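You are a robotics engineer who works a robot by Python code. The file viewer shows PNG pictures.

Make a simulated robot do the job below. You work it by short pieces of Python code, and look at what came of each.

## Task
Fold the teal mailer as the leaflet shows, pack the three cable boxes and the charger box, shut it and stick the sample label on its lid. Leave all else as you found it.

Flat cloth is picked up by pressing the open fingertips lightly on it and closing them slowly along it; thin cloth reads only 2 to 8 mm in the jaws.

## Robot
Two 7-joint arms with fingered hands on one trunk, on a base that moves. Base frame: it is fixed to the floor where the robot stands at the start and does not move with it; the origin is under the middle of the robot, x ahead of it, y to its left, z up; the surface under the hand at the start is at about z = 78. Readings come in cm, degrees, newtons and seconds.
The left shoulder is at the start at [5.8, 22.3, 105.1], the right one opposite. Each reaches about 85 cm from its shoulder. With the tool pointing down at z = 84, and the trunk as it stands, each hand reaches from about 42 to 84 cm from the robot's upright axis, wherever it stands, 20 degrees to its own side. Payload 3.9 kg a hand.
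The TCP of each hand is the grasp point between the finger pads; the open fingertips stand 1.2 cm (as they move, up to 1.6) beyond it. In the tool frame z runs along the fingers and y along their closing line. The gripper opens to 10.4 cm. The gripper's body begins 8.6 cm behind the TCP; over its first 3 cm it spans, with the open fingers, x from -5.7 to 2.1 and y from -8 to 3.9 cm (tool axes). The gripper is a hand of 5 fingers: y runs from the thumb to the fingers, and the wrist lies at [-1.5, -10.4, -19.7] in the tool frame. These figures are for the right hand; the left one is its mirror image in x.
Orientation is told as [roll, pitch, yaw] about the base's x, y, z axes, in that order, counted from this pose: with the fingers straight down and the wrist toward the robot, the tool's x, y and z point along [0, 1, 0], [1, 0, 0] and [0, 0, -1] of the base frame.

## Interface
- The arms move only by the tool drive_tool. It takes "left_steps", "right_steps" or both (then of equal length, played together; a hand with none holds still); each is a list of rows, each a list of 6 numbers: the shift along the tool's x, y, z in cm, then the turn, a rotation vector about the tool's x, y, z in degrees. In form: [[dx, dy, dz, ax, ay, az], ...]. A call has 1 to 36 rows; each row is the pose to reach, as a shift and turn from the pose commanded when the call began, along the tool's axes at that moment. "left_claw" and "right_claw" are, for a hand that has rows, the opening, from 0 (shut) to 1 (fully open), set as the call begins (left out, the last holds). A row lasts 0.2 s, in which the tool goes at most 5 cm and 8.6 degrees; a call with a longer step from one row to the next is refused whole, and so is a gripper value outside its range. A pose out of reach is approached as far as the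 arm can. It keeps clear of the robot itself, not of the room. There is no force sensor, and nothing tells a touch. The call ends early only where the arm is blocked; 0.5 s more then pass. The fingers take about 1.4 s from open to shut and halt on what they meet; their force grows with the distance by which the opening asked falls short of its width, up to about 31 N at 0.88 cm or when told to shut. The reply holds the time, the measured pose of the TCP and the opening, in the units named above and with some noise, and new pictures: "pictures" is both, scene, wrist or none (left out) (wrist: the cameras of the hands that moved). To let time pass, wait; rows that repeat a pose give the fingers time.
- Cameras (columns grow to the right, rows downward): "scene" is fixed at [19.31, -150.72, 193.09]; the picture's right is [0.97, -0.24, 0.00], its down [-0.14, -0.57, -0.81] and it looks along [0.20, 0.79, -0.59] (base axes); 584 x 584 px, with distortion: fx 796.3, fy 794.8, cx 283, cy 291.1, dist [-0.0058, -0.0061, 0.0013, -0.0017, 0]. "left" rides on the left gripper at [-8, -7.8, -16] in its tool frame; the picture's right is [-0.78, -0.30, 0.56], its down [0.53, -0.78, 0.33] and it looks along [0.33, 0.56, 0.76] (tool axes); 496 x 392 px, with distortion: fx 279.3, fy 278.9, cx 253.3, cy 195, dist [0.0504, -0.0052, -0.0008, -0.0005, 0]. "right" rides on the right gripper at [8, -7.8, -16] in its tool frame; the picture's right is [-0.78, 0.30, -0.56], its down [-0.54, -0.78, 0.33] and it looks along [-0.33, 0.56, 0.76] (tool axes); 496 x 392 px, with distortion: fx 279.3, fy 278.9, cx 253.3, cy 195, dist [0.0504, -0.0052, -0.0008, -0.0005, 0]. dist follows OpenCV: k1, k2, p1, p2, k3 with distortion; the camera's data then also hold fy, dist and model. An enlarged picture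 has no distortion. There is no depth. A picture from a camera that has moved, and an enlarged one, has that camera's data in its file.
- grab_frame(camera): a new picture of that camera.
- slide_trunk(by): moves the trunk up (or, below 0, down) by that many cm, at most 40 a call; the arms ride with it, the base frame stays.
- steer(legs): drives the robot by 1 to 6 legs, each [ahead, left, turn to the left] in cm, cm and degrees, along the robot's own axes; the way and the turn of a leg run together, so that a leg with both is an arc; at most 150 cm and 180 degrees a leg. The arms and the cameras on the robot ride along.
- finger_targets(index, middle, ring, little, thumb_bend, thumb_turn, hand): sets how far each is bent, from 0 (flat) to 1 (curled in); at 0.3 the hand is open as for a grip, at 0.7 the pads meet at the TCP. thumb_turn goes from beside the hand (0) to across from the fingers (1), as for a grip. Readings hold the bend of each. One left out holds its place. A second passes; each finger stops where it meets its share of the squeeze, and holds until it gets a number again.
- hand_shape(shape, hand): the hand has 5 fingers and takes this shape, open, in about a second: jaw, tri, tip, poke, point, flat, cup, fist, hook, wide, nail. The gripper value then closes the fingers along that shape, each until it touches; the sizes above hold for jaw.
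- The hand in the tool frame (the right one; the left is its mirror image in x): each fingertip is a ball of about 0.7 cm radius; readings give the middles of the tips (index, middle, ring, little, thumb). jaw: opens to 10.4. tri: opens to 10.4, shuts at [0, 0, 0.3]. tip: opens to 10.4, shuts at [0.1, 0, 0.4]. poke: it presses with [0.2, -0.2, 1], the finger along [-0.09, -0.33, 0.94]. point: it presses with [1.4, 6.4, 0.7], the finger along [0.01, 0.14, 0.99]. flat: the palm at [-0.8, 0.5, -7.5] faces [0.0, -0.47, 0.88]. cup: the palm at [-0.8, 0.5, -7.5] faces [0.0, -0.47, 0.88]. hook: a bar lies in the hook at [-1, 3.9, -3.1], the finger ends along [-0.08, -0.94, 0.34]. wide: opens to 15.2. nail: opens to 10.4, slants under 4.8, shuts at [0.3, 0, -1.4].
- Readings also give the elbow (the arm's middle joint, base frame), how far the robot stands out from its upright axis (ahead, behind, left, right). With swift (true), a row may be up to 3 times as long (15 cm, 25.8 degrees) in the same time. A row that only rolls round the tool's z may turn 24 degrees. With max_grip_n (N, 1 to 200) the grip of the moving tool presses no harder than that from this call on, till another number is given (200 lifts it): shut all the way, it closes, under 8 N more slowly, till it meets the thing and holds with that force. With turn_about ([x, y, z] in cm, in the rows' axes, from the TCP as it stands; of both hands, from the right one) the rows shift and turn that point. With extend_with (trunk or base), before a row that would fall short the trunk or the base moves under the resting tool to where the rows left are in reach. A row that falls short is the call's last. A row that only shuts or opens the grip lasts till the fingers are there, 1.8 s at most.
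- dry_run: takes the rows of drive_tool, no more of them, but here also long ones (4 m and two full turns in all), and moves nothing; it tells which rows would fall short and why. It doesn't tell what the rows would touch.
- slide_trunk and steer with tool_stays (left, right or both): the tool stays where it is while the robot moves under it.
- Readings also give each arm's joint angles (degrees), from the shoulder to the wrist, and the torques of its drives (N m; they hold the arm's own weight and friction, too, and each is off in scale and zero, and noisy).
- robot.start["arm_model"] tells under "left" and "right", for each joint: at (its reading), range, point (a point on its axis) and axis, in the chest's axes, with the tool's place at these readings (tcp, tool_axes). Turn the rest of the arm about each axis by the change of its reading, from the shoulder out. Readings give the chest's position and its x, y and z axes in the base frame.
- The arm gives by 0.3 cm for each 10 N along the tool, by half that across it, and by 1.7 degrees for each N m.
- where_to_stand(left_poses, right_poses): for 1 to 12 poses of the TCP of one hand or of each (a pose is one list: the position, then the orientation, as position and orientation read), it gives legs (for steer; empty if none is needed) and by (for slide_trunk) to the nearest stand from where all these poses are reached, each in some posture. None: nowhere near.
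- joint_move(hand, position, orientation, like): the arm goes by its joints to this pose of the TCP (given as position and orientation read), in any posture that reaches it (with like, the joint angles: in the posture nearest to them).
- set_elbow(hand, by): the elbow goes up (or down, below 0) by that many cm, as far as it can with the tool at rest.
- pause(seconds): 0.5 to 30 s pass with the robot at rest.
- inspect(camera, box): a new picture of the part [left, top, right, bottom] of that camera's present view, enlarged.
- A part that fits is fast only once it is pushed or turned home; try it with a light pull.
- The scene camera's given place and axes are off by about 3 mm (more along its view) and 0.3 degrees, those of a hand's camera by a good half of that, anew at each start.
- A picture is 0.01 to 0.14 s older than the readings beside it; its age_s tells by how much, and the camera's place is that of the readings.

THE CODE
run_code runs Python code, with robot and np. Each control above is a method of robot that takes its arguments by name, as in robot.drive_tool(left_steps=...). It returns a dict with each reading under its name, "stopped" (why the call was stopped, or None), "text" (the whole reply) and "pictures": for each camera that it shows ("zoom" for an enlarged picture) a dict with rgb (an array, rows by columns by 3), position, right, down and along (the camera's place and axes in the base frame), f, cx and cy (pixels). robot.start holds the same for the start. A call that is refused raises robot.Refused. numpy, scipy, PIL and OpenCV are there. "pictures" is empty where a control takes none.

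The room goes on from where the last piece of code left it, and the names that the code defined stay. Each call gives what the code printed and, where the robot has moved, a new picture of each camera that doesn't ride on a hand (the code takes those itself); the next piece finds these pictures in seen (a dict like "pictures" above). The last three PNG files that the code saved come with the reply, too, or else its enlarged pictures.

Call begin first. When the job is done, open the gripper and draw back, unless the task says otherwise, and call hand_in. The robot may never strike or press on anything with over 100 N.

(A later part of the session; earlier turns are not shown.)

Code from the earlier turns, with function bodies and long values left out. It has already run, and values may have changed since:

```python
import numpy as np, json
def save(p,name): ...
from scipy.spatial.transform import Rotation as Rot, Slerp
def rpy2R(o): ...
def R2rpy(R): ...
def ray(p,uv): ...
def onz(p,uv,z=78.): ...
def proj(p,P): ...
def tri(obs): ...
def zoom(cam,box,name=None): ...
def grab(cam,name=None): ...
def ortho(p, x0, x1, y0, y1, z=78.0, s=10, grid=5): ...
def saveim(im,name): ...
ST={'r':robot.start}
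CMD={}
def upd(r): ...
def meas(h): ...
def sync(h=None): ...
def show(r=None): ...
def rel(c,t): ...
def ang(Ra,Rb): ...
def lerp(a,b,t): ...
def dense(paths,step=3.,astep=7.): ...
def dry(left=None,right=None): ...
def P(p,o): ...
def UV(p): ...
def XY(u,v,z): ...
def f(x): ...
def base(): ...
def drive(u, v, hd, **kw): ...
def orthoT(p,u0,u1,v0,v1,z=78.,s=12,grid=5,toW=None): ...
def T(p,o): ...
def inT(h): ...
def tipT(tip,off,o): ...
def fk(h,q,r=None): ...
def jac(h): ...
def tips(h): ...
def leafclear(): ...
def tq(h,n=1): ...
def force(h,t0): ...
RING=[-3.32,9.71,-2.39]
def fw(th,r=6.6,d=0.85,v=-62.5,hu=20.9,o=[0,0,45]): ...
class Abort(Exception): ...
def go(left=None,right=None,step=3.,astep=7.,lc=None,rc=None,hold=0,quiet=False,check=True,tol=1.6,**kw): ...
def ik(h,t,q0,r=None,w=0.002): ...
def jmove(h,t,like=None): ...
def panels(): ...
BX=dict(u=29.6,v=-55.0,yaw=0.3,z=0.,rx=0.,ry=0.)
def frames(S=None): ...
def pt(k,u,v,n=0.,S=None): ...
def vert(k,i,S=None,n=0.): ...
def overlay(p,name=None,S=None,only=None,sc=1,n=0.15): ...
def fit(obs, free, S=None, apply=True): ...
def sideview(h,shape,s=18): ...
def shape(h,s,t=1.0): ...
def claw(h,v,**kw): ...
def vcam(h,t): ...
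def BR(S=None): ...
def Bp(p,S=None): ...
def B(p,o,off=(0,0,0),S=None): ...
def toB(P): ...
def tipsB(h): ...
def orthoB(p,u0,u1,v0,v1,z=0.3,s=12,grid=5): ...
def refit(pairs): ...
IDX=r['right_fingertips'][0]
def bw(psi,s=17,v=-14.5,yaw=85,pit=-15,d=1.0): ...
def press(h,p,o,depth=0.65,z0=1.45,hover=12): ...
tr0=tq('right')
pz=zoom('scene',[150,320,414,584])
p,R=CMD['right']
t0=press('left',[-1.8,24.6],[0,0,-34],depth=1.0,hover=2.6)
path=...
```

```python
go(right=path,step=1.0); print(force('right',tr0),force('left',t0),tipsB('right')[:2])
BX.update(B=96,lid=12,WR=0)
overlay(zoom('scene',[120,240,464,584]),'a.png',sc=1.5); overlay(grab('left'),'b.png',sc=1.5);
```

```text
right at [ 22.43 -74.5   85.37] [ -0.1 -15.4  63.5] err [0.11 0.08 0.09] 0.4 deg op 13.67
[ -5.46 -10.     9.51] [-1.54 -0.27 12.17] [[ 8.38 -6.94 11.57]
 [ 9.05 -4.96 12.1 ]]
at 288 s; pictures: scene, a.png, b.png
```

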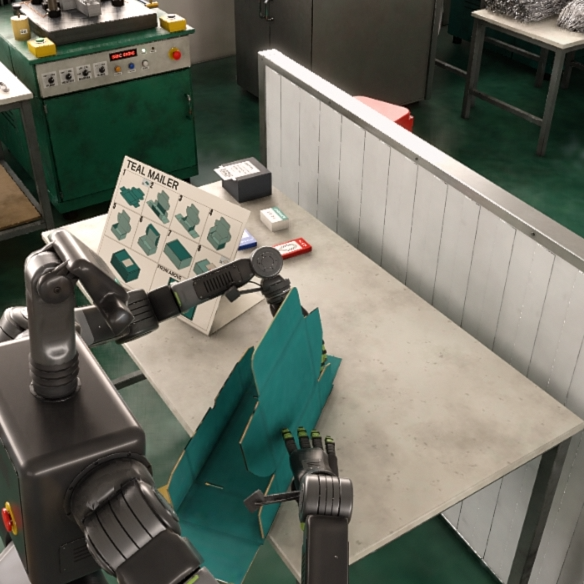

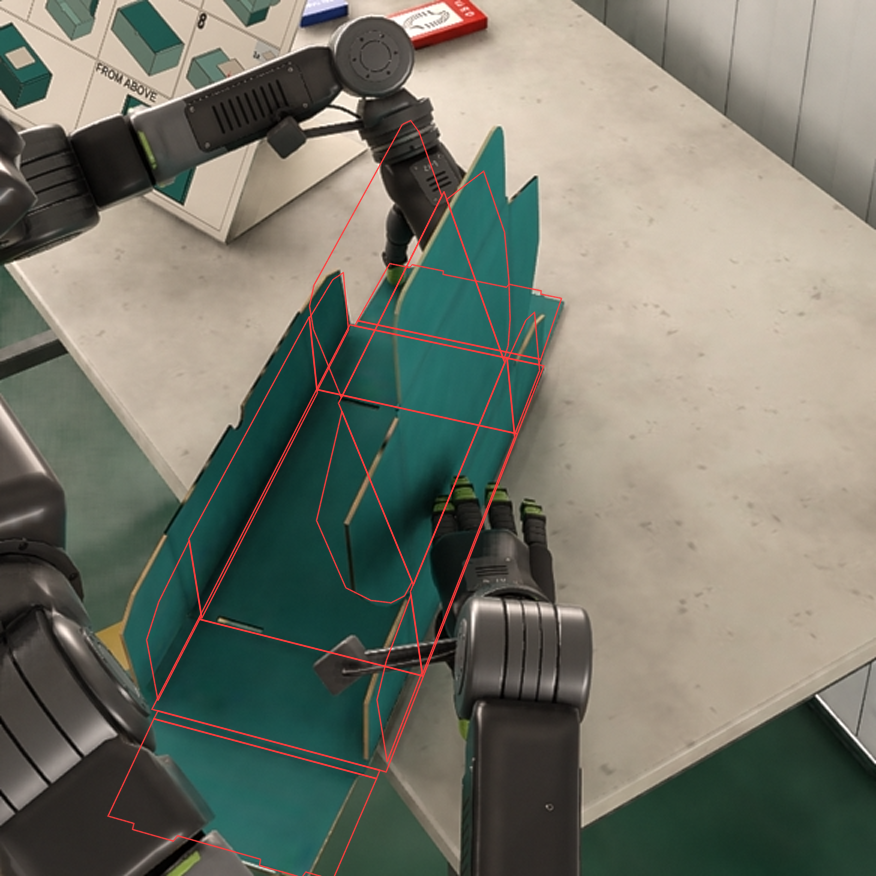

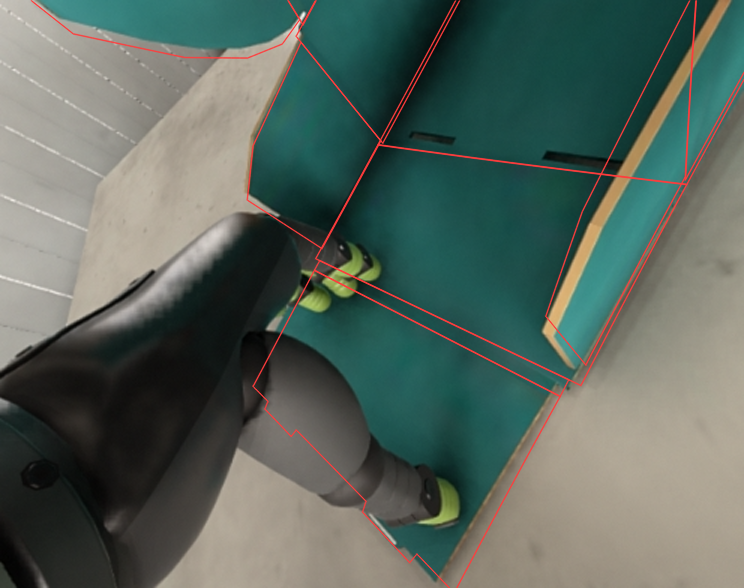

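```python
go(right=[bw(112,11.5,v=-7,yaw=113),bw(125,11,v=-7,yaw=113),bw(138,11,v=-7,yaw=113)],step=0.8); print(force('left',t0),tipsB('right')[:2])
BX.update(B=130,lid=8,WR=0)
pz=zoom('scene',[120,280,424,584]); overlay(pz,'a.png',sc=1.5); pl=grab('left'); overlay(pl,'b.png',sc=1.5); pr=grab('right'); overlay(pr,'c.png',sc=1.5);
```

```text
right at [ 18.37 -69.76  81.58] [ -0.3 -15.4  63.3] err [ 0.2  -0.06  0.18] 0.5 deg op 13.77
[-0.15 -2.15 11.77] [[ 1.25 -7.26  7.81]
 [ 2.86 -5.01  8.21]]
at 295 s; pictures: scene, a.png, b.png, c.png
```

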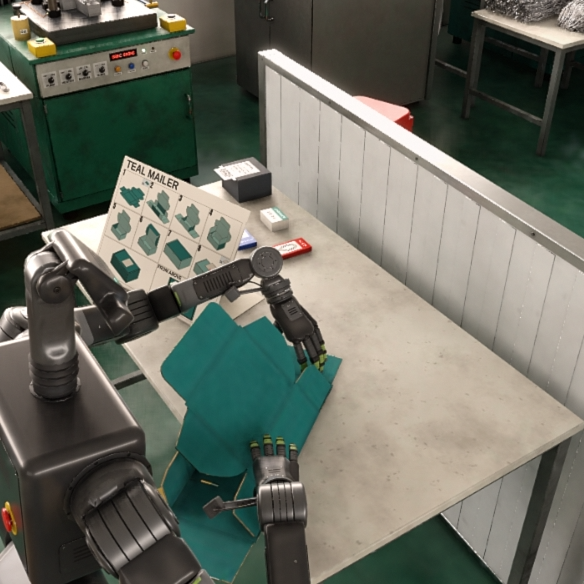

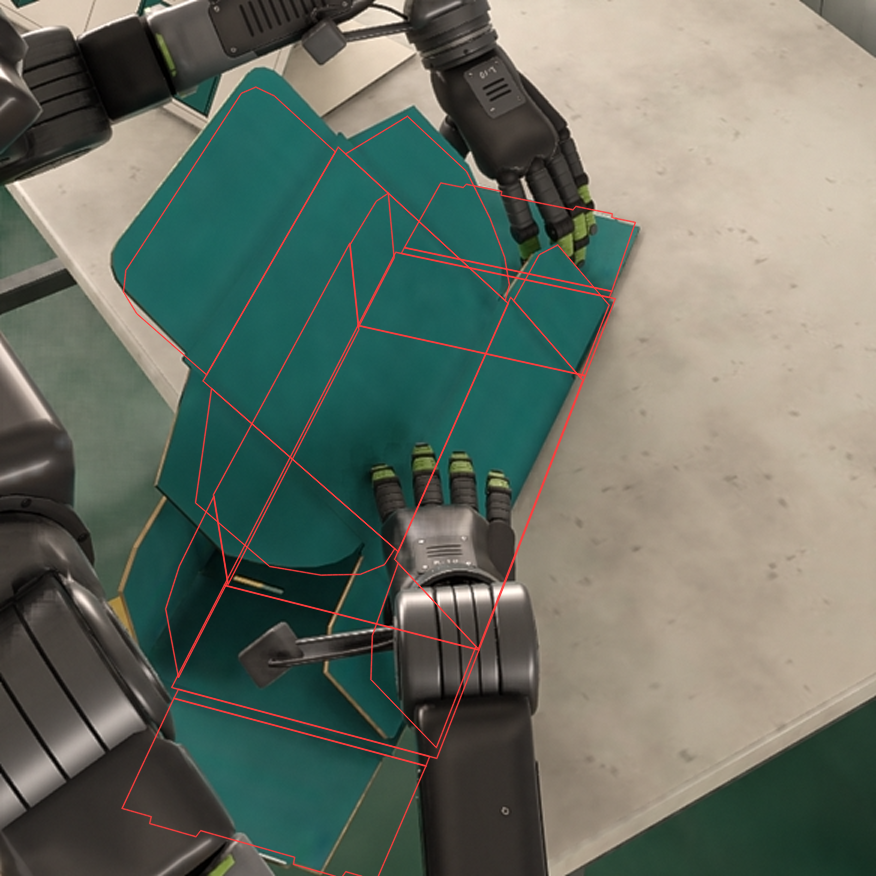

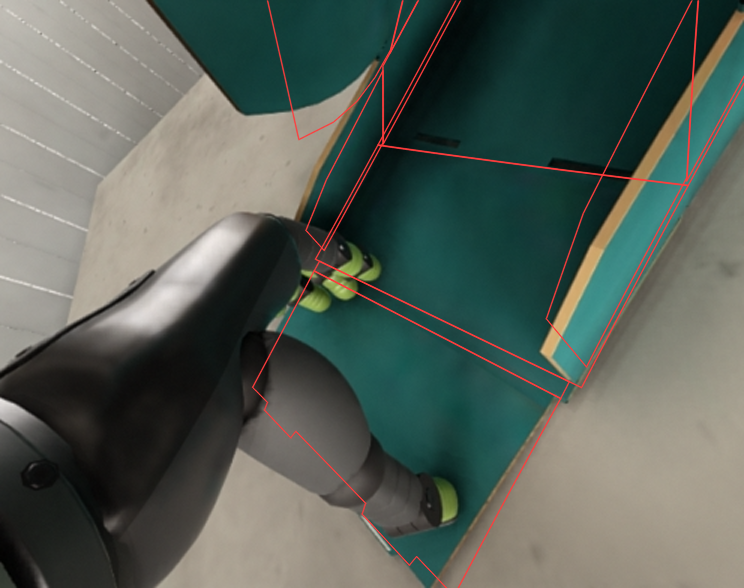

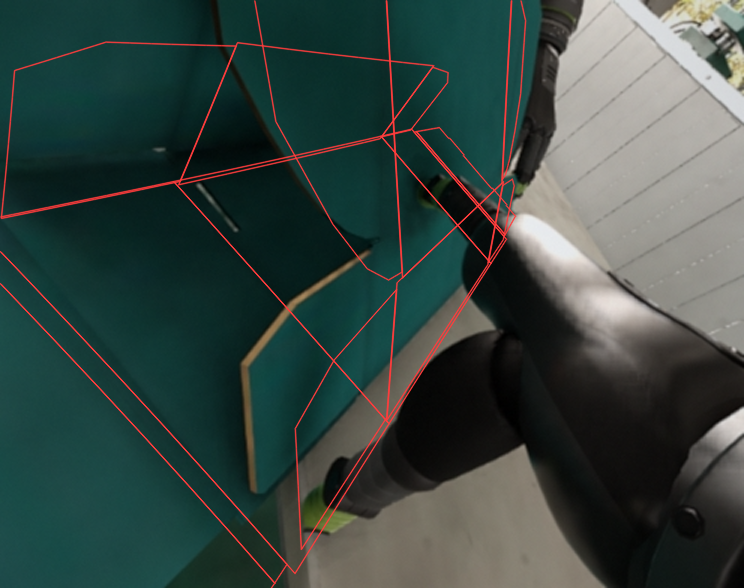

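```python
def O(p,sc,lst): return [(p,(np.array(uv,float)+.5)/sc-.5,k,q) for uv,k,q in lst]
obs=O(pz,1.5,[((390,740),'eBR',1),((326,670),'eBR',2),((331,620),'eBR',3),((639,227),'IL',10),((322,868),'IR',10),((413,106),'WL',5),((157,487),'WR',5),((611,306),'eBL',1)])+O(pr,1.5,[((255,492),'eBR',1),((243,365),'eBR',2),((290,305),'eBR',3)])+O(pl,1.5,[((568,402),'SL',1),((432,588),'IL',1),((545,352),'eFL',2),((600,247),'eFL',3)])
fit(obs,['u','v','yaw','B','lid','F','WR','eBR'])
overlay(pz,'a.png',sc=1.5);
```

```text
{'u': 25.06, 'v': -55.04, 'yaw': -53.34, 'B': 128.98, 'lid': 7.65, 'F': 82.62, 'WR': 7.64, 'eBR': 1.59} res cm [ 0.04 -0.    0.11 -0.11  0.15  0.28  0.26 -0.06 -0.06 -0.02  0.07  0.13 -0.04 -0.08 -0.22  0.13 -0.33  0.39 -0.14  0.03 -0.04  0.07 -0.    0.08 -0.1   0.44
  0.05  0.06 -0.11  0.13]
at 295 s; pictures: a.png
```

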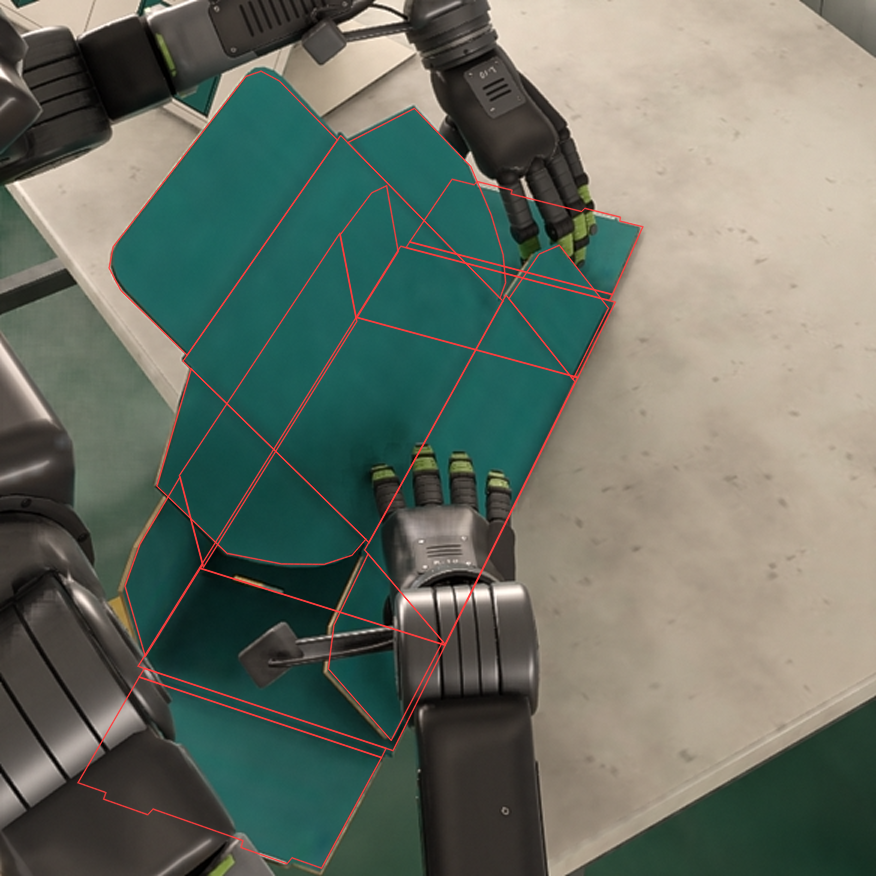

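```python
def swing(t,pivot,axis,deg,keepR=True,off=(0,0,0)):
    Rr=Rot.from_rotvec(np.array(axis)*np.radians(deg)).as_matrix()
    q=t[0]+t[1]@np.array(off); q2=pivot+Rr@(q-pivot); R=t[1] if keepR else Rr@t[1]
    return (q2-R@np.array(off),R)
piv=Bp([8.55,0,0.15]); ax=-BR()[:,1]
c=CMD['right']
go(right=swing(c,piv,ax,5.5,off=IDX),step=0.5); upd(robot.pause(seconds=1))
go(right=[swing(c,piv,ax,a,off=IDX) for a in (-10,-25,-40,-55,-65)],step=0.8)
upd(robot.pause(seconds=2))
BX.update(B=90,lid=0,WR=3)
pz=zoom('scene',[120,260,444,584]); overlay(pz,'a.png',sc=1.5); pl=grab('left'); overlay(pl,'b.png',sc=1.5); pr=grab('right'); overlay(pr,'c.png',sc=1.5);
```

```text
right at [ 17.86 -69.11  80.81] [ -0.2 -15.2  63.3] err [ 0.14 -0.01  0.  ] 0.3 deg op 14.02
  right at [ 24.82 -78.26  81.82] [ -0.3 -15.   63.6] err [ 0.28  0.   -0.13] 0.3 deg op 14.4
at 307 s; pictures: scene, a.png, b.png, c.png
```

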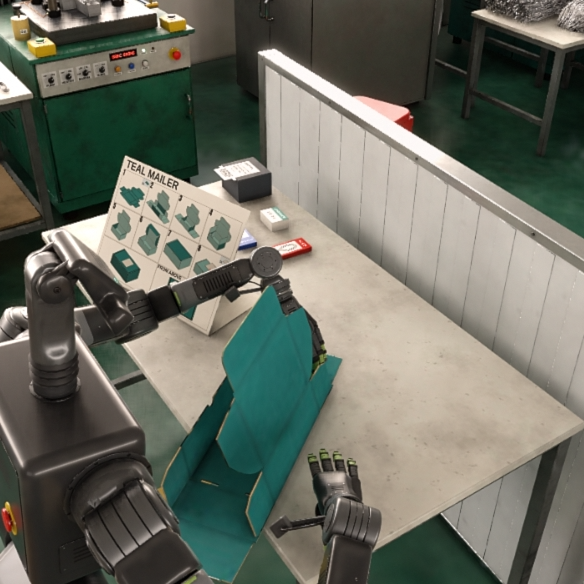

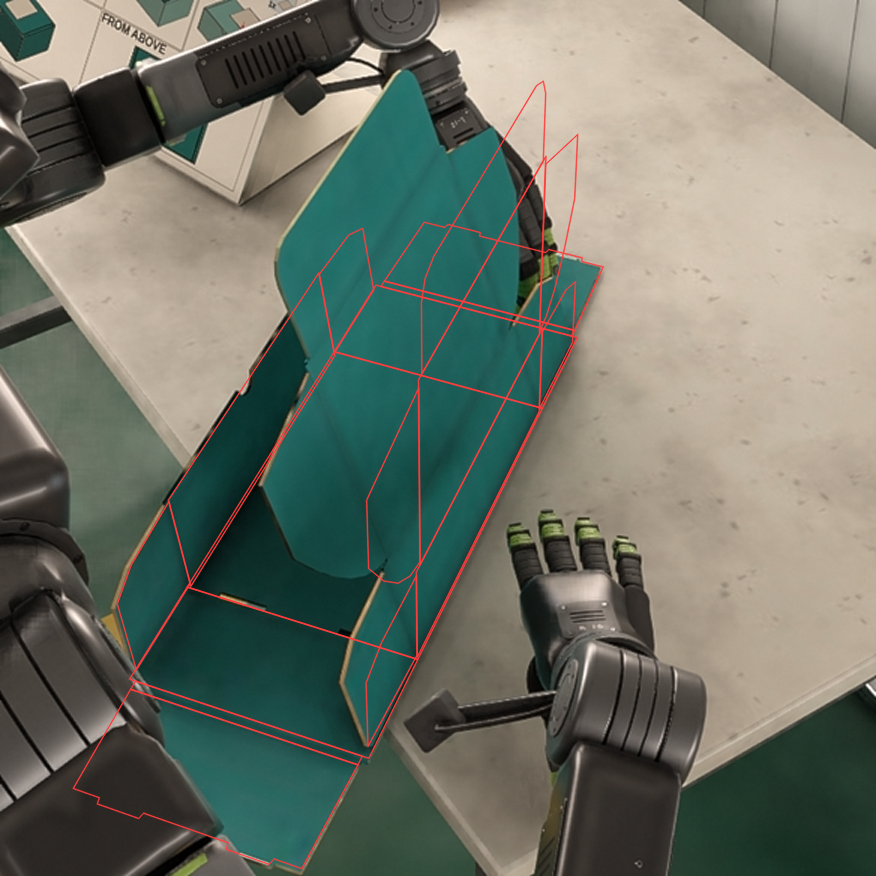

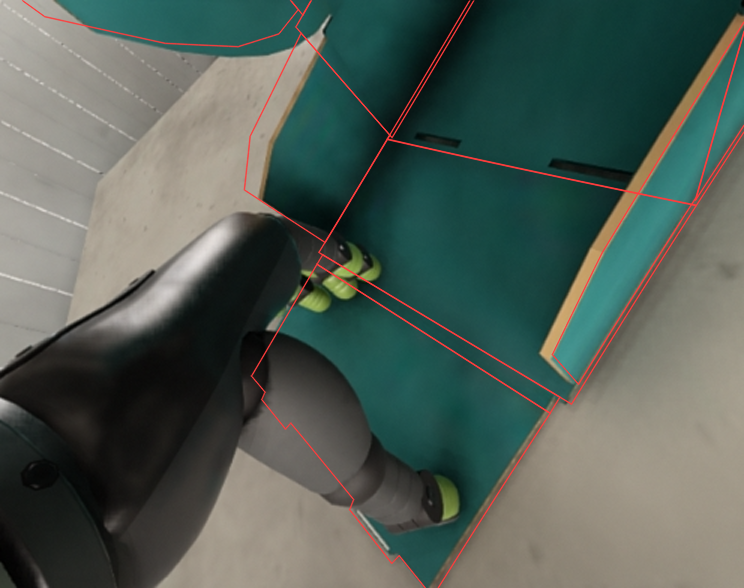

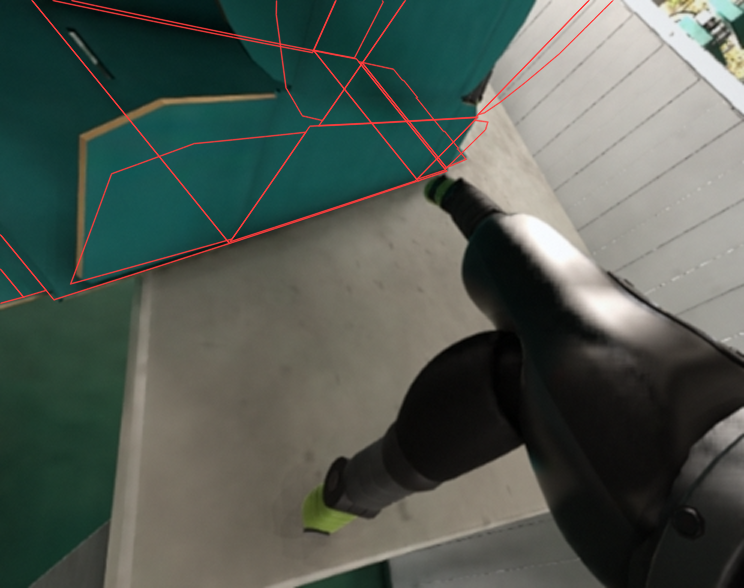

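```python
obs=O(pz,1.5,[((367,746),'eBR',1),((342,683),'eBR',2),((352,635),'eBR',3),((260,485),'WR',5),((306,362),'lid',1),((602,266),'IL',10),((303,870),'IR',10)])+O(pr,1.5,[((80,277),'eBR',1),((82,137),'eBR',2),((163,100),'eBR',3)])+O(pl,1.5,[((568,402),'SL',1),((545,352),'eFL',2),((600,247),'eFL',3),((270,143),'eBL',3)])
BX.update(B=105,lid=3)
fit(obs,['u','v','yaw','B','lid','F','WR','eBR'])
upd(robot.pause(seconds=30))
pz2=zoom('scene',[120,260,444,584]); overlay(pz2,'a.png',sc=1.5)
saveim(np.clip(np.abs(pz2['rgb'].astype(int)-pz['rgb'].astype(int))*3,0,255).astype(np.uint8),'b.png')
```

```text
{'u': 25.17, 'v': -55.05, 'yaw': -53.18, 'B': 104.21, 'lid': 5.49, 'F': 83.3, 'WR': 8.48, 'eBR': 2.6} res cm [ 0.02 -0.03  0.05 -0.38  0.18  0.05  0.02 -0.12 -0.02  0.04  0.07 -0.04  0.08 -0.16 -0.42  0.3  -0.14  0.08 -0.21  0.29  0.08  0.12  0.06  0.06 -0.11  0.13
  0.02  0.21]
at 339 s; pictures: scene, a.png, b.png
```

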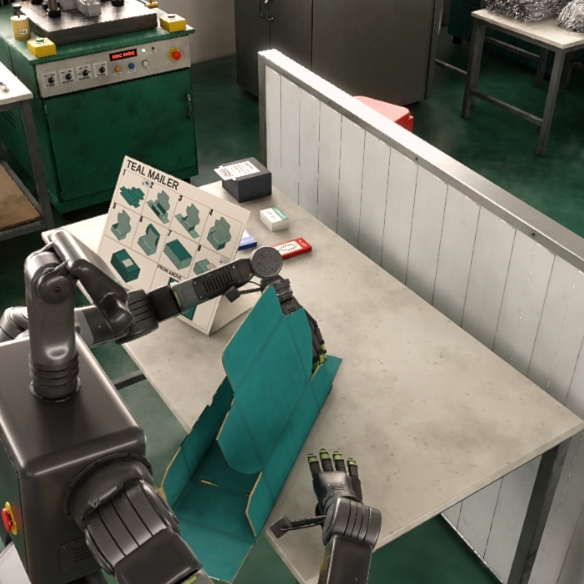

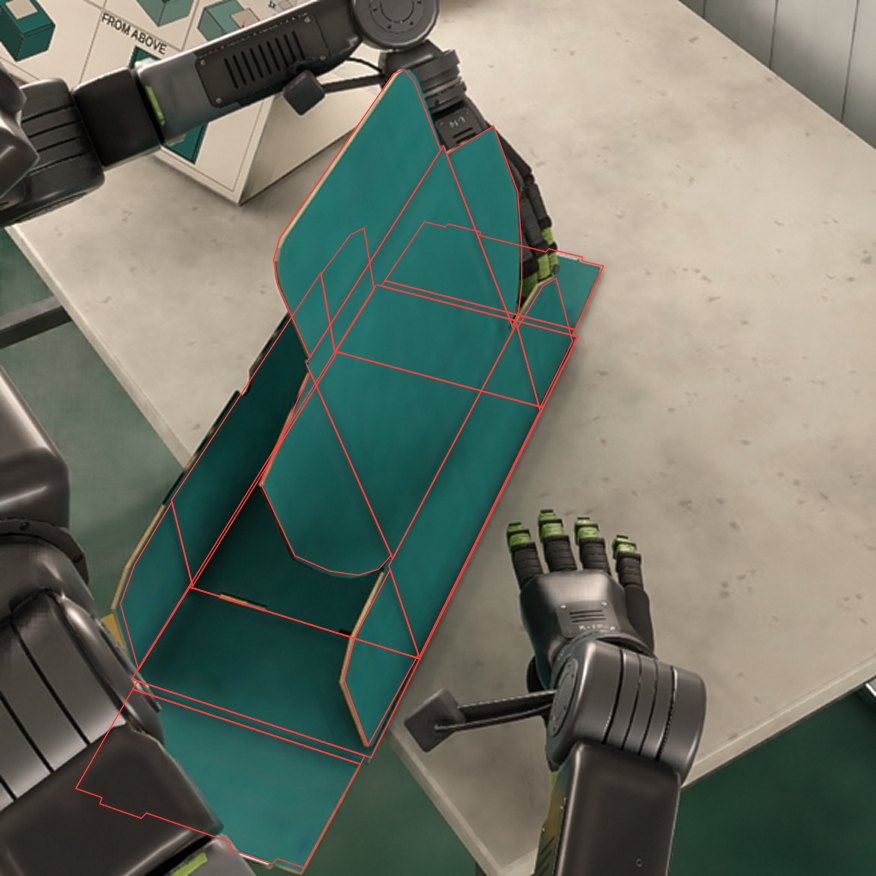

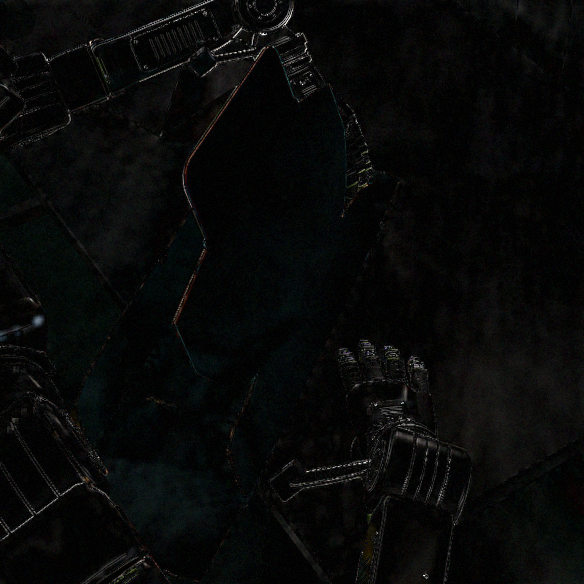

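```python
p,R=CMD['right']
go(right=[(p+XY(3,-10,10),R),T([30,-102,100],[0,-10,40])],step=4)
go(left=[B([-1.8,24.6,4],[0,0,-34]),B([-4,22,14],[0,0,-25])],lc=0.55); print(leafclear())
r=upd(robot.slide_trunk(by=8)); sync(); print(r['stands out']); show()
S1=dict(BX,u=37,v=-60,yaw=0); Sm=dict(BX,u=33,v=-57,yaw=-27)
o=[0,0,0]
print(dry(left=[B([-12,14,14],o),B([-9.1,3,14],o),B([-9.1,3,4.5],o),B([-9.1,3,4.5],o,S=Sm),B([-9.1,3,4.5],o,S=S1)])[:300])
```

```text
right at [  30.1  -101.66   99.96] [ -0.2 -10.3  40.2] err [ 0.1   0.34 -0.04] 0.4 deg op 14.39
  left at [ 40.55 -38.72  91.99] [  0.3  -0.1 -78.2] err [ 0.17 -0.05 -0.06] 0.3 deg op 5.8
16.39646786532446
[61.7, 37.6, 46.0, 60.5]
t 347.0 stopped None base [5.31, -63.43, 18.3] trunk [-28.5, 10.7]
  left [50.58, -24.18, 99.82] [-0.2, 0.1, -60.4] op 5.8 jaw elb [20.04, -17.94, 105.16] q [64.6, 31.5, -27.1, 71.7, 80.1, -101.1, -51.9]
  right [60.52, -87.53, 107.73] [-0.3, -10.4, 58.2] op 14.39 fingers elb [30.49, -111.79, 110.81] q [36.3, 74.8, -6.1, 99.6, 101.1, -76.8, -24.5]
every row is in reach
left fingertips at the last pose, as now bent (base frame): [[47.8, -45.2, 82.3], [47.3, -43.5, 82.3], [46.8, -41.9, 82.7], [46.5, -40.5, 83.8], [40.8, -46.8, 82.3]]
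at 347 s; pictures: scene
```

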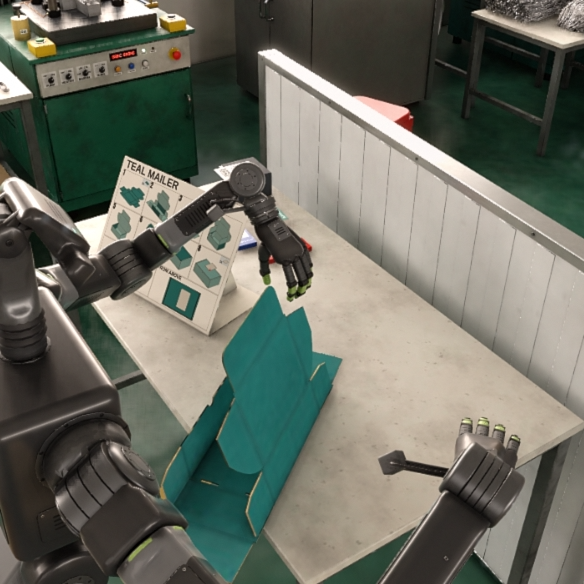

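```python
go(left=[B([-12,14,14],o),B([-9.1,3,14],o)])
overlay(grab('left'),'a.png',sc=1.5)
go(left=B([-9.1,3,4.5],o),step=2)
claw('left',0,max_grip_n=25); print(ST['r']['left_opening'],ST['r']['left_fingertips']); tl0=tq('left')
go(left=[B([-9.1,3,4.8],o,S=Sm)],step=0.8,astep=2.2); print(force('left',tl0))
go(left=[B([-9.1,3,4.6],o,S=S1)],step=0.8,astep=2.2); print(force('left',tl0))
BX.update(S1)
pz=zoom('scene',[180,260,504,584]); overlay(pz,'b.png',sc=1.5); overlay(grab('left'),'c.png',sc=1.5); show()
```

```text
left at [ 22.05 -46.07  92.08] [  0.   -0.3 -53. ] err [-0.06 -0.1   0.03] 0.4 deg op 5.8
  left at [ 22.08 -46.18  82.48] [  0.   -0.3 -53. ] err [-0.04 -0.22 -0.07] 0.4 deg op 5.8
0.0 [[-0.69, 0.44, 0.36], [1.06, 0.48, 0.38], [2.71, 0.43, 0.09], [4.32, 0.27, -1.25], [-0.14, -0.74, 0.23]]
  left at [ 26.19 -50.35  82.86] [ -0.1  -0.4 -27. ] err [-0.06 -0.15  0.01] 0.4 deg op 0.0
[-2.49  5.88 -0.06]
  left at [ 27.9  -57.16  82.71] [-0.  -0.4  0. ] err [ 0.   -0.16  0.06] 0.4 deg op 0.0
[-3.75 10.47 -2.04]
t 360.0 stopped None base [5.31, -63.43, 18.3] trunk [-28.5, 10.7]
  left [44.2, -45.74, 82.71] [0.0, -0.4, 18.0] op 0.0 jaw elb [12.1, -32.47, 87.3] q [24.8, 11.2, -43.0, 116.7, -2.2, -97.9, 43.7]
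  right [60.29, -87.72, 107.88] [-0.3, -10.3, 58.3] op 14.39 fingers elb [30.4, -111.68, 110.65] q [36.9, 74.7, -6.3, 99.8, 101.0, -77.1, -24.2]
at 360 s; pictures: scene, a.png, b.png, c.png
```

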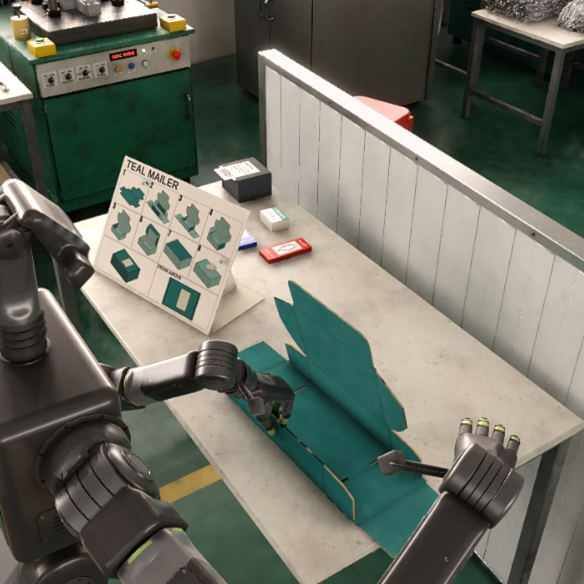

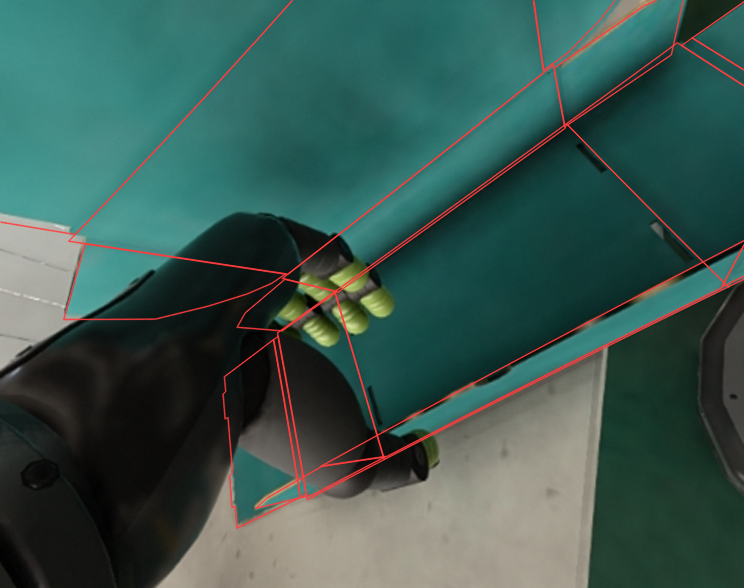

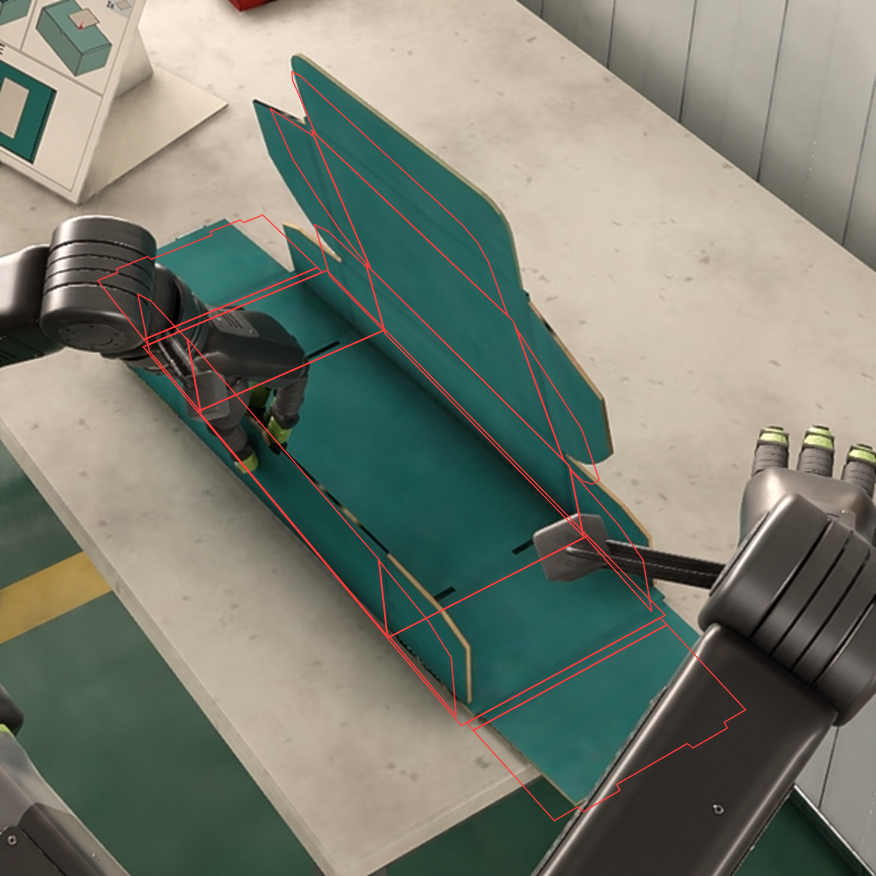

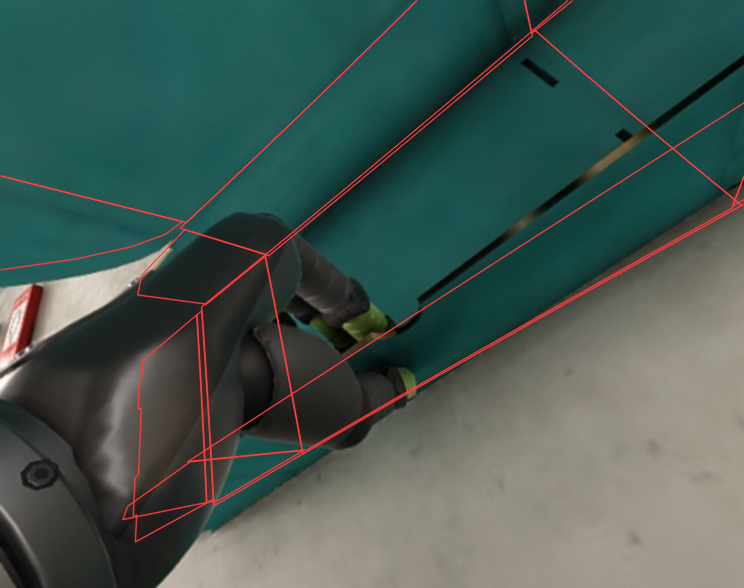

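```python
claw('left',0.55)
go(left=[B([-9.1,3,13],o),B([-8,10,15],[0,0,-45])]); show()
r=upd(robot.set_elbow(hand='left',by=10)); print(r['left_elbow'],r['left_joint angles'])
pl=grab('left'); overlay(pl,'a.png',sc=1.5); saveim(orthoB(pl,-14,14,-34,24,0.3,16,2),'b.png')
pz=zoom('scene',[180,260,504,584]); overlay(pz,'c.png',sc=1.5);
```

```text
left at [ 28.91 -50.13  93.09] [  0.1  -0.6 -44.8] err [-0.09 -0.13  0.04] 0.6 deg op 5.7
t 364.9 stopped None base [5.31, -63.43, 18.3] trunk [-28.5, 10.7]
  left [42.98, -38.74, 93.09] [0.1, -0.6, -26.8] op 5.7 jaw elb [12.7, -19.66, 95.51] q [39.7, 32.9, -30.6, 120.3, 52.7, -89.3, 6.6]
  right [60.33, -87.71, 107.88] [-0.3, -10.3, 58.3] op 14.39 fingers elb [30.58, -111.78, 110.33] q [36.7, 74.8, -6.3, 99.6, 101.1, -77.0, -24.3]
[12.38, -12.75, 105.75] [60.7, 48.8, -59.6, 120.2, 62.3, -69.1, 19.6]
at 366 s; pictures: scene, a.png, b.png, c.png
```

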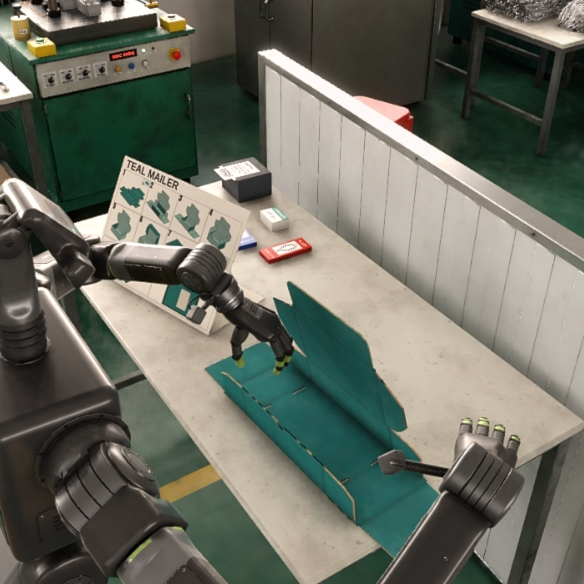

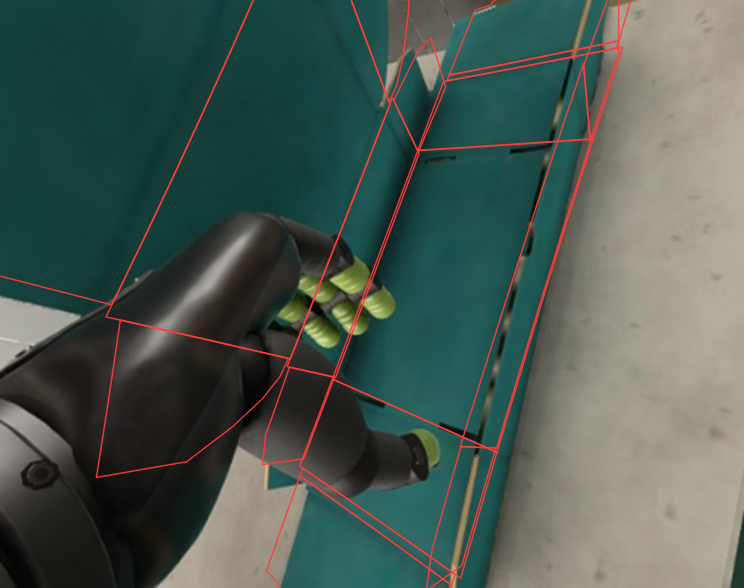

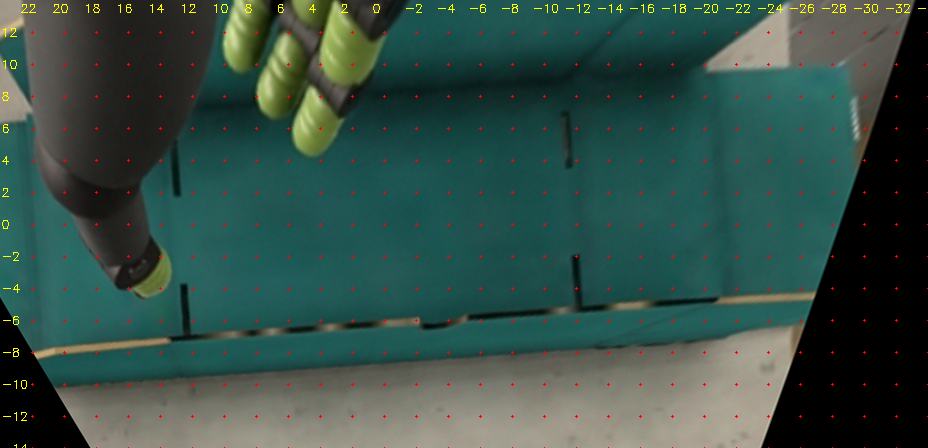

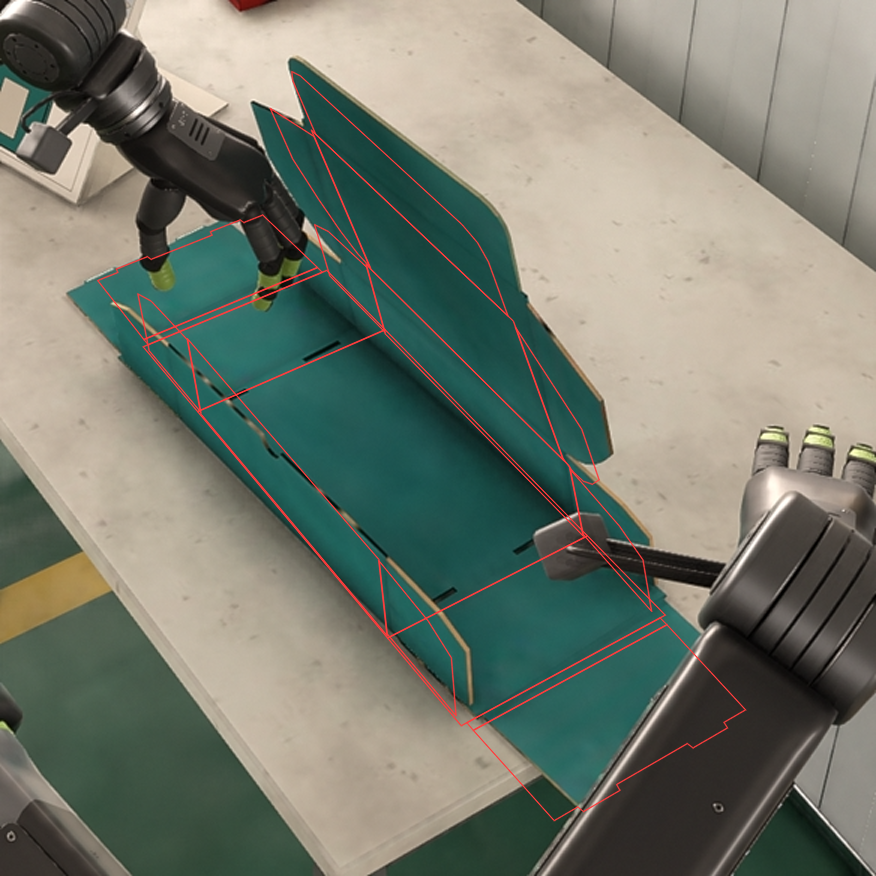

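```python
refit([((2.75,12.25),(1.75,12.94)),((-2.75,12.25),(-3.75,12.5)),((2.75,-12.25),(3.56,-11.56)),((-2.75,-12.25),(-1.94,-12.0))])
claw('left',1)
t0=press('left',[-4.2,12],[0,0,-85],depth=0.85,hover=13); print(leafclear())
shape('right','flat')
def lidpush(psi,s=17,v=-5,o=[0,0,40],d=0.85):
    a=np.radians(psi)
    return B([8.55+s*np.cos(a)-d*np.sin(a),v,0.15+s*np.sin(a)+d*np.cos(a)],o,RING)
path=[B([-2,-26,20],[0,0,40],RING),lidpush(122),lidpush(105),lidpush(90),lidpush(75),lidpush(64)]
print(dry(right=path)[:300])
go(right=path[:2]); go(right=path[2:],step=1)
BX.update(B=70,lid=-10,WR=8)
pz=zoom('scene',[190,260,514,584]); overlay(pz,'a.png',sc=1.5)
go(right=[lidpush(80),lidpush(100),lidpush(120)],step=1.2); upd(robot.pause(seconds=2))
BX.update(B=90,lid=0)
pz=zoom('scene',[190,260,514,584]); overlay(pz,'b.png',sc=1.5); pl=grab('left'); overlay(pl,'c.png',sc=1.5);
```

```text
box 36.904999999999994 -59.529999999999994 4.241934575223203 res [-0.01 -0.05  0.01 -0.02 -0.01  0.02  0.01  0.05]
left press [ 0.56 -0.4   6.92] 
 [[-4.44  6.41  0.91]
 [-2.67  5.99  0.9 ]
 [-0.99  6.23  1.31]
 [ 0.47  6.5   3.25]
 [-4.79 17.77  1.1 ]]
21.964417157545313
every row is in reach
right fingertips at the last pose, as now bent (base frame): [[65.1, -42.2, 94.1], [67.6, -42.4, 93.5], [69.1, -44.2, 94.0], [70.1, -47.1, 95.3], [60.7, -44.4, 96.3]]
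  right at [ 26.5  -69.07  89.89] [ 0.   0.1 44. ] err [-0.32 -0.07  0.11] 0.3 deg op 0.0
  right at [ 42.93 -67.75  91.52] [ 0.2  0.2 44.1] err [-0.26  0.03  0.06] 0.3 deg op 0.0
  right at [ 26.84 -69.    90.47] [ 0.1  0.1 44.1] err [-0.48 -0.04  0.36] 0.2 deg op 0.0
at 393 s; pictures: scene, a.png, b.png, c.png
```

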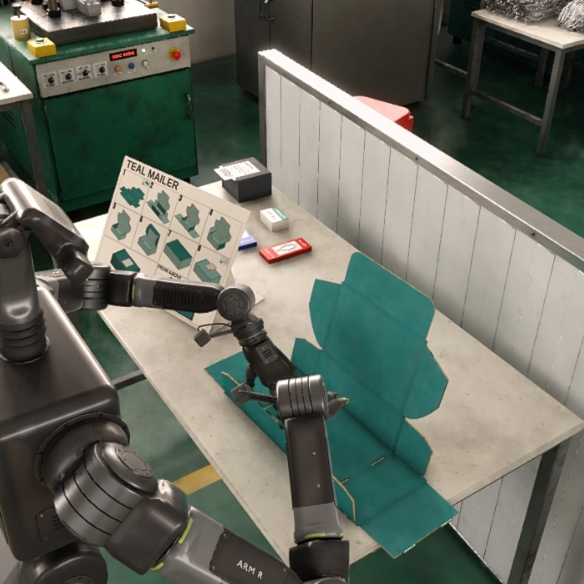

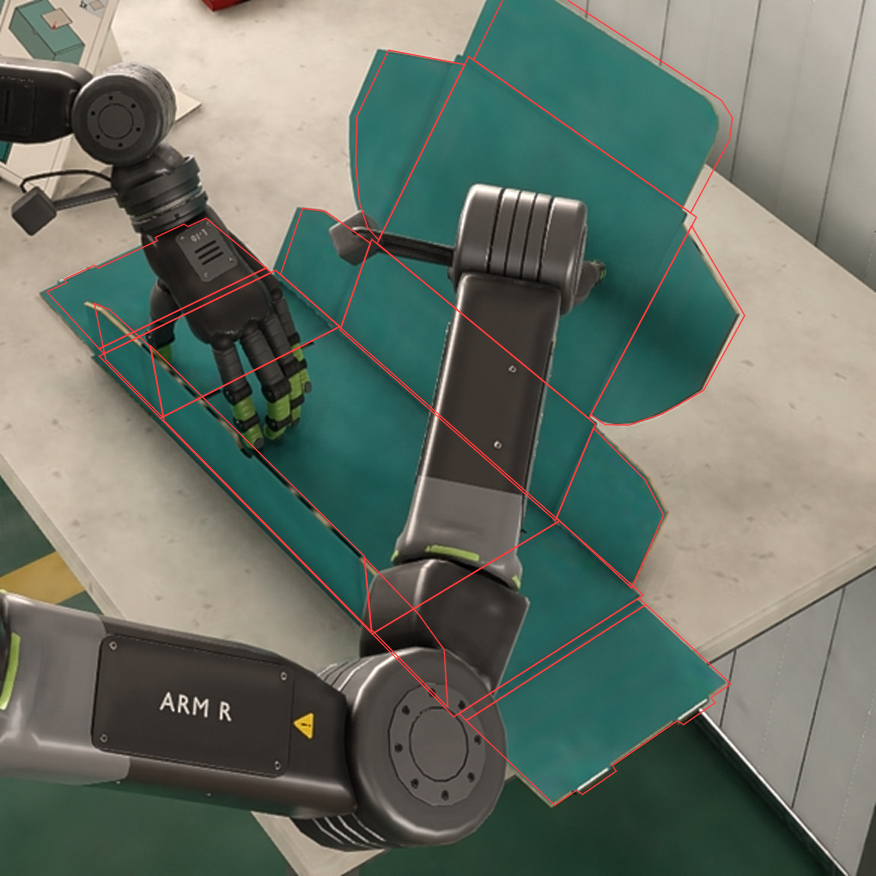

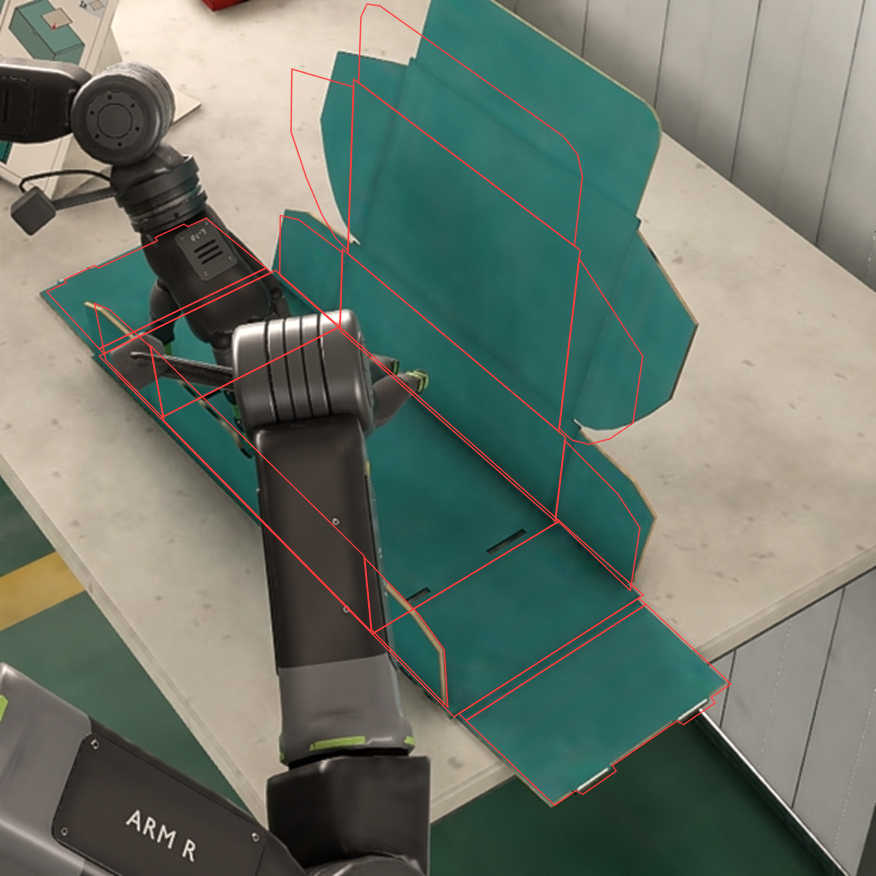

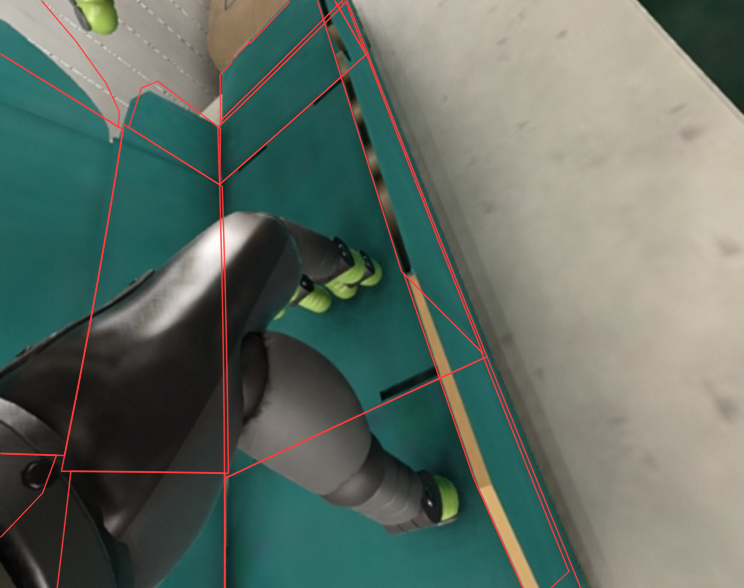

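```python
obs=O(pz,1.5,[((656,517),'eBR',2),((636,583),'eBR',1),((697,323),'WR',5),((672,397),'WR',4),((640,220),'lid',1),((338,52),'WL',5),((412,58),'lid',2),((286,210),'eBL',2),((87,303),'eFL',2),((444,650),'eFR',2),((446,703),'eFR',1),((40,293),'IL',1),((553,806),'IR',1),((727,684),'IR',10)])
fit(obs,['u','v','yaw','B','lid','F','WR'])
go(left=B([-4,12,12],[0,0,-85]),right=B([-2,-28,24],[0,0,50],RING))
r=upd(robot.slide_trunk(by=-8)); sync(); print(r['stands out']); 
def fingers(h,*v,t=1.5):
    upd(robot.finger_targets(**dict(zip(['index','middle','ring','little','thumb_bend','thumb_turn'],v)),hand=h)); r=upd(robot.pause(seconds=t)); print(r[h+'_fingertips']); return np.array(r[h+'_fingertips'])
IDX=fingers('right',0,1,1,1,1,0.5)[0]
def ear(fb,side,phi,r=5.3,z=5,d=0.85,yaw=75,pit=-10,off=None):
    k='F' if fb<0 else 'B'; hu=fb*(8.55+(z-0.15)/np.tan(np.radians(BX[k]))); a=np.radians(phi)
    u=hu-fb*r*np.sin(a)+fb*d*np.cos(a); v=side*(12.4+r*np.cos(a)+d*np.sin(a))
    return B([u,v,z],[0,pit,-side*yaw],IDX*[-side,1,1] if off is None else off)
o=[0,-10,75]
pb=[B([11.5,-26,12],o,IDX),B([11.5,-26,5],o,IDX),B([11.5,-17.7,5],o,IDX)]+[ear(1,-1,a) for a in (0,20,40,60,80,100,115,128)]
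print(dry(right=pb)[:300]); show(); print(leafclear())
```

```text
{'u': 36.7, 'v': -59.41, 'yaw': 4.88, 'B': 76.92, 'lid': -1.28, 'F': 82.83, 'WR': 7.25} res cm [-0.21 -0.09 -0.52  0.23  0.05  0.07 -0.03  0.05  0.07  0.08  0.05 -0.03 -0.09 -0.02  0.2  -0.02  0.11  0.16 -0.06 -0.05  0.08  0.2   0.04  0.04  0.15 -0.2
  0.16 -0.27]
  left at [ 31.68 -47.87  90.08] [  0.2  -0.3 -80.3] err [-0.02 -0.08  0.03] 0.4 deg op 10.05
  right at [ 28.3  -93.57  99.94] [ 0.2  0.  54.8] err [-0.49 -0.05  0.28] 0.2 deg op 0.0
[52.8, 41.3, 51.6, 60.2]
[[1.15, 9.59, -2.47], [-1.0, -0.82, -0.49], [-2.49, -1.24, -1.43], [-4.26, -0.63, -2.23], [3.18, 3.75, -3.99]]
right hand would fall short: row 1, 2 (row 1: the arm is stretched; short by 0.3 cm and 0.0 degrees; another posture of the arm reaches the last pose; with extend_with the robot looks for a place from which the rows are in reach)
right fingertips at the last pose, as now bent (base frame): [[61.7, -
t 401.9 stopped None base [5.31, -63.43, 18.3] trunk [-20.5, 18.7]
  left [44.99, -35.78, 82.03] [0.2, -0.2, -62.1] op 10.05 jaw elb [14.5, -14.1, 92.76] q [55.0, 42.9, -43.9, 104.8, 84.2, -78.4, -33.9]
  right [56.0, -80.31, 91.94] [0.2, 0.5, 72.8] op 4.92 fingers elb [34.44, -108.87, 98.31] q [40.4, 67.6, -13.4, 112.3, 94.9, -83.2, -23.0]
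21.743805272102982
at 402 s; pictures: scene
```

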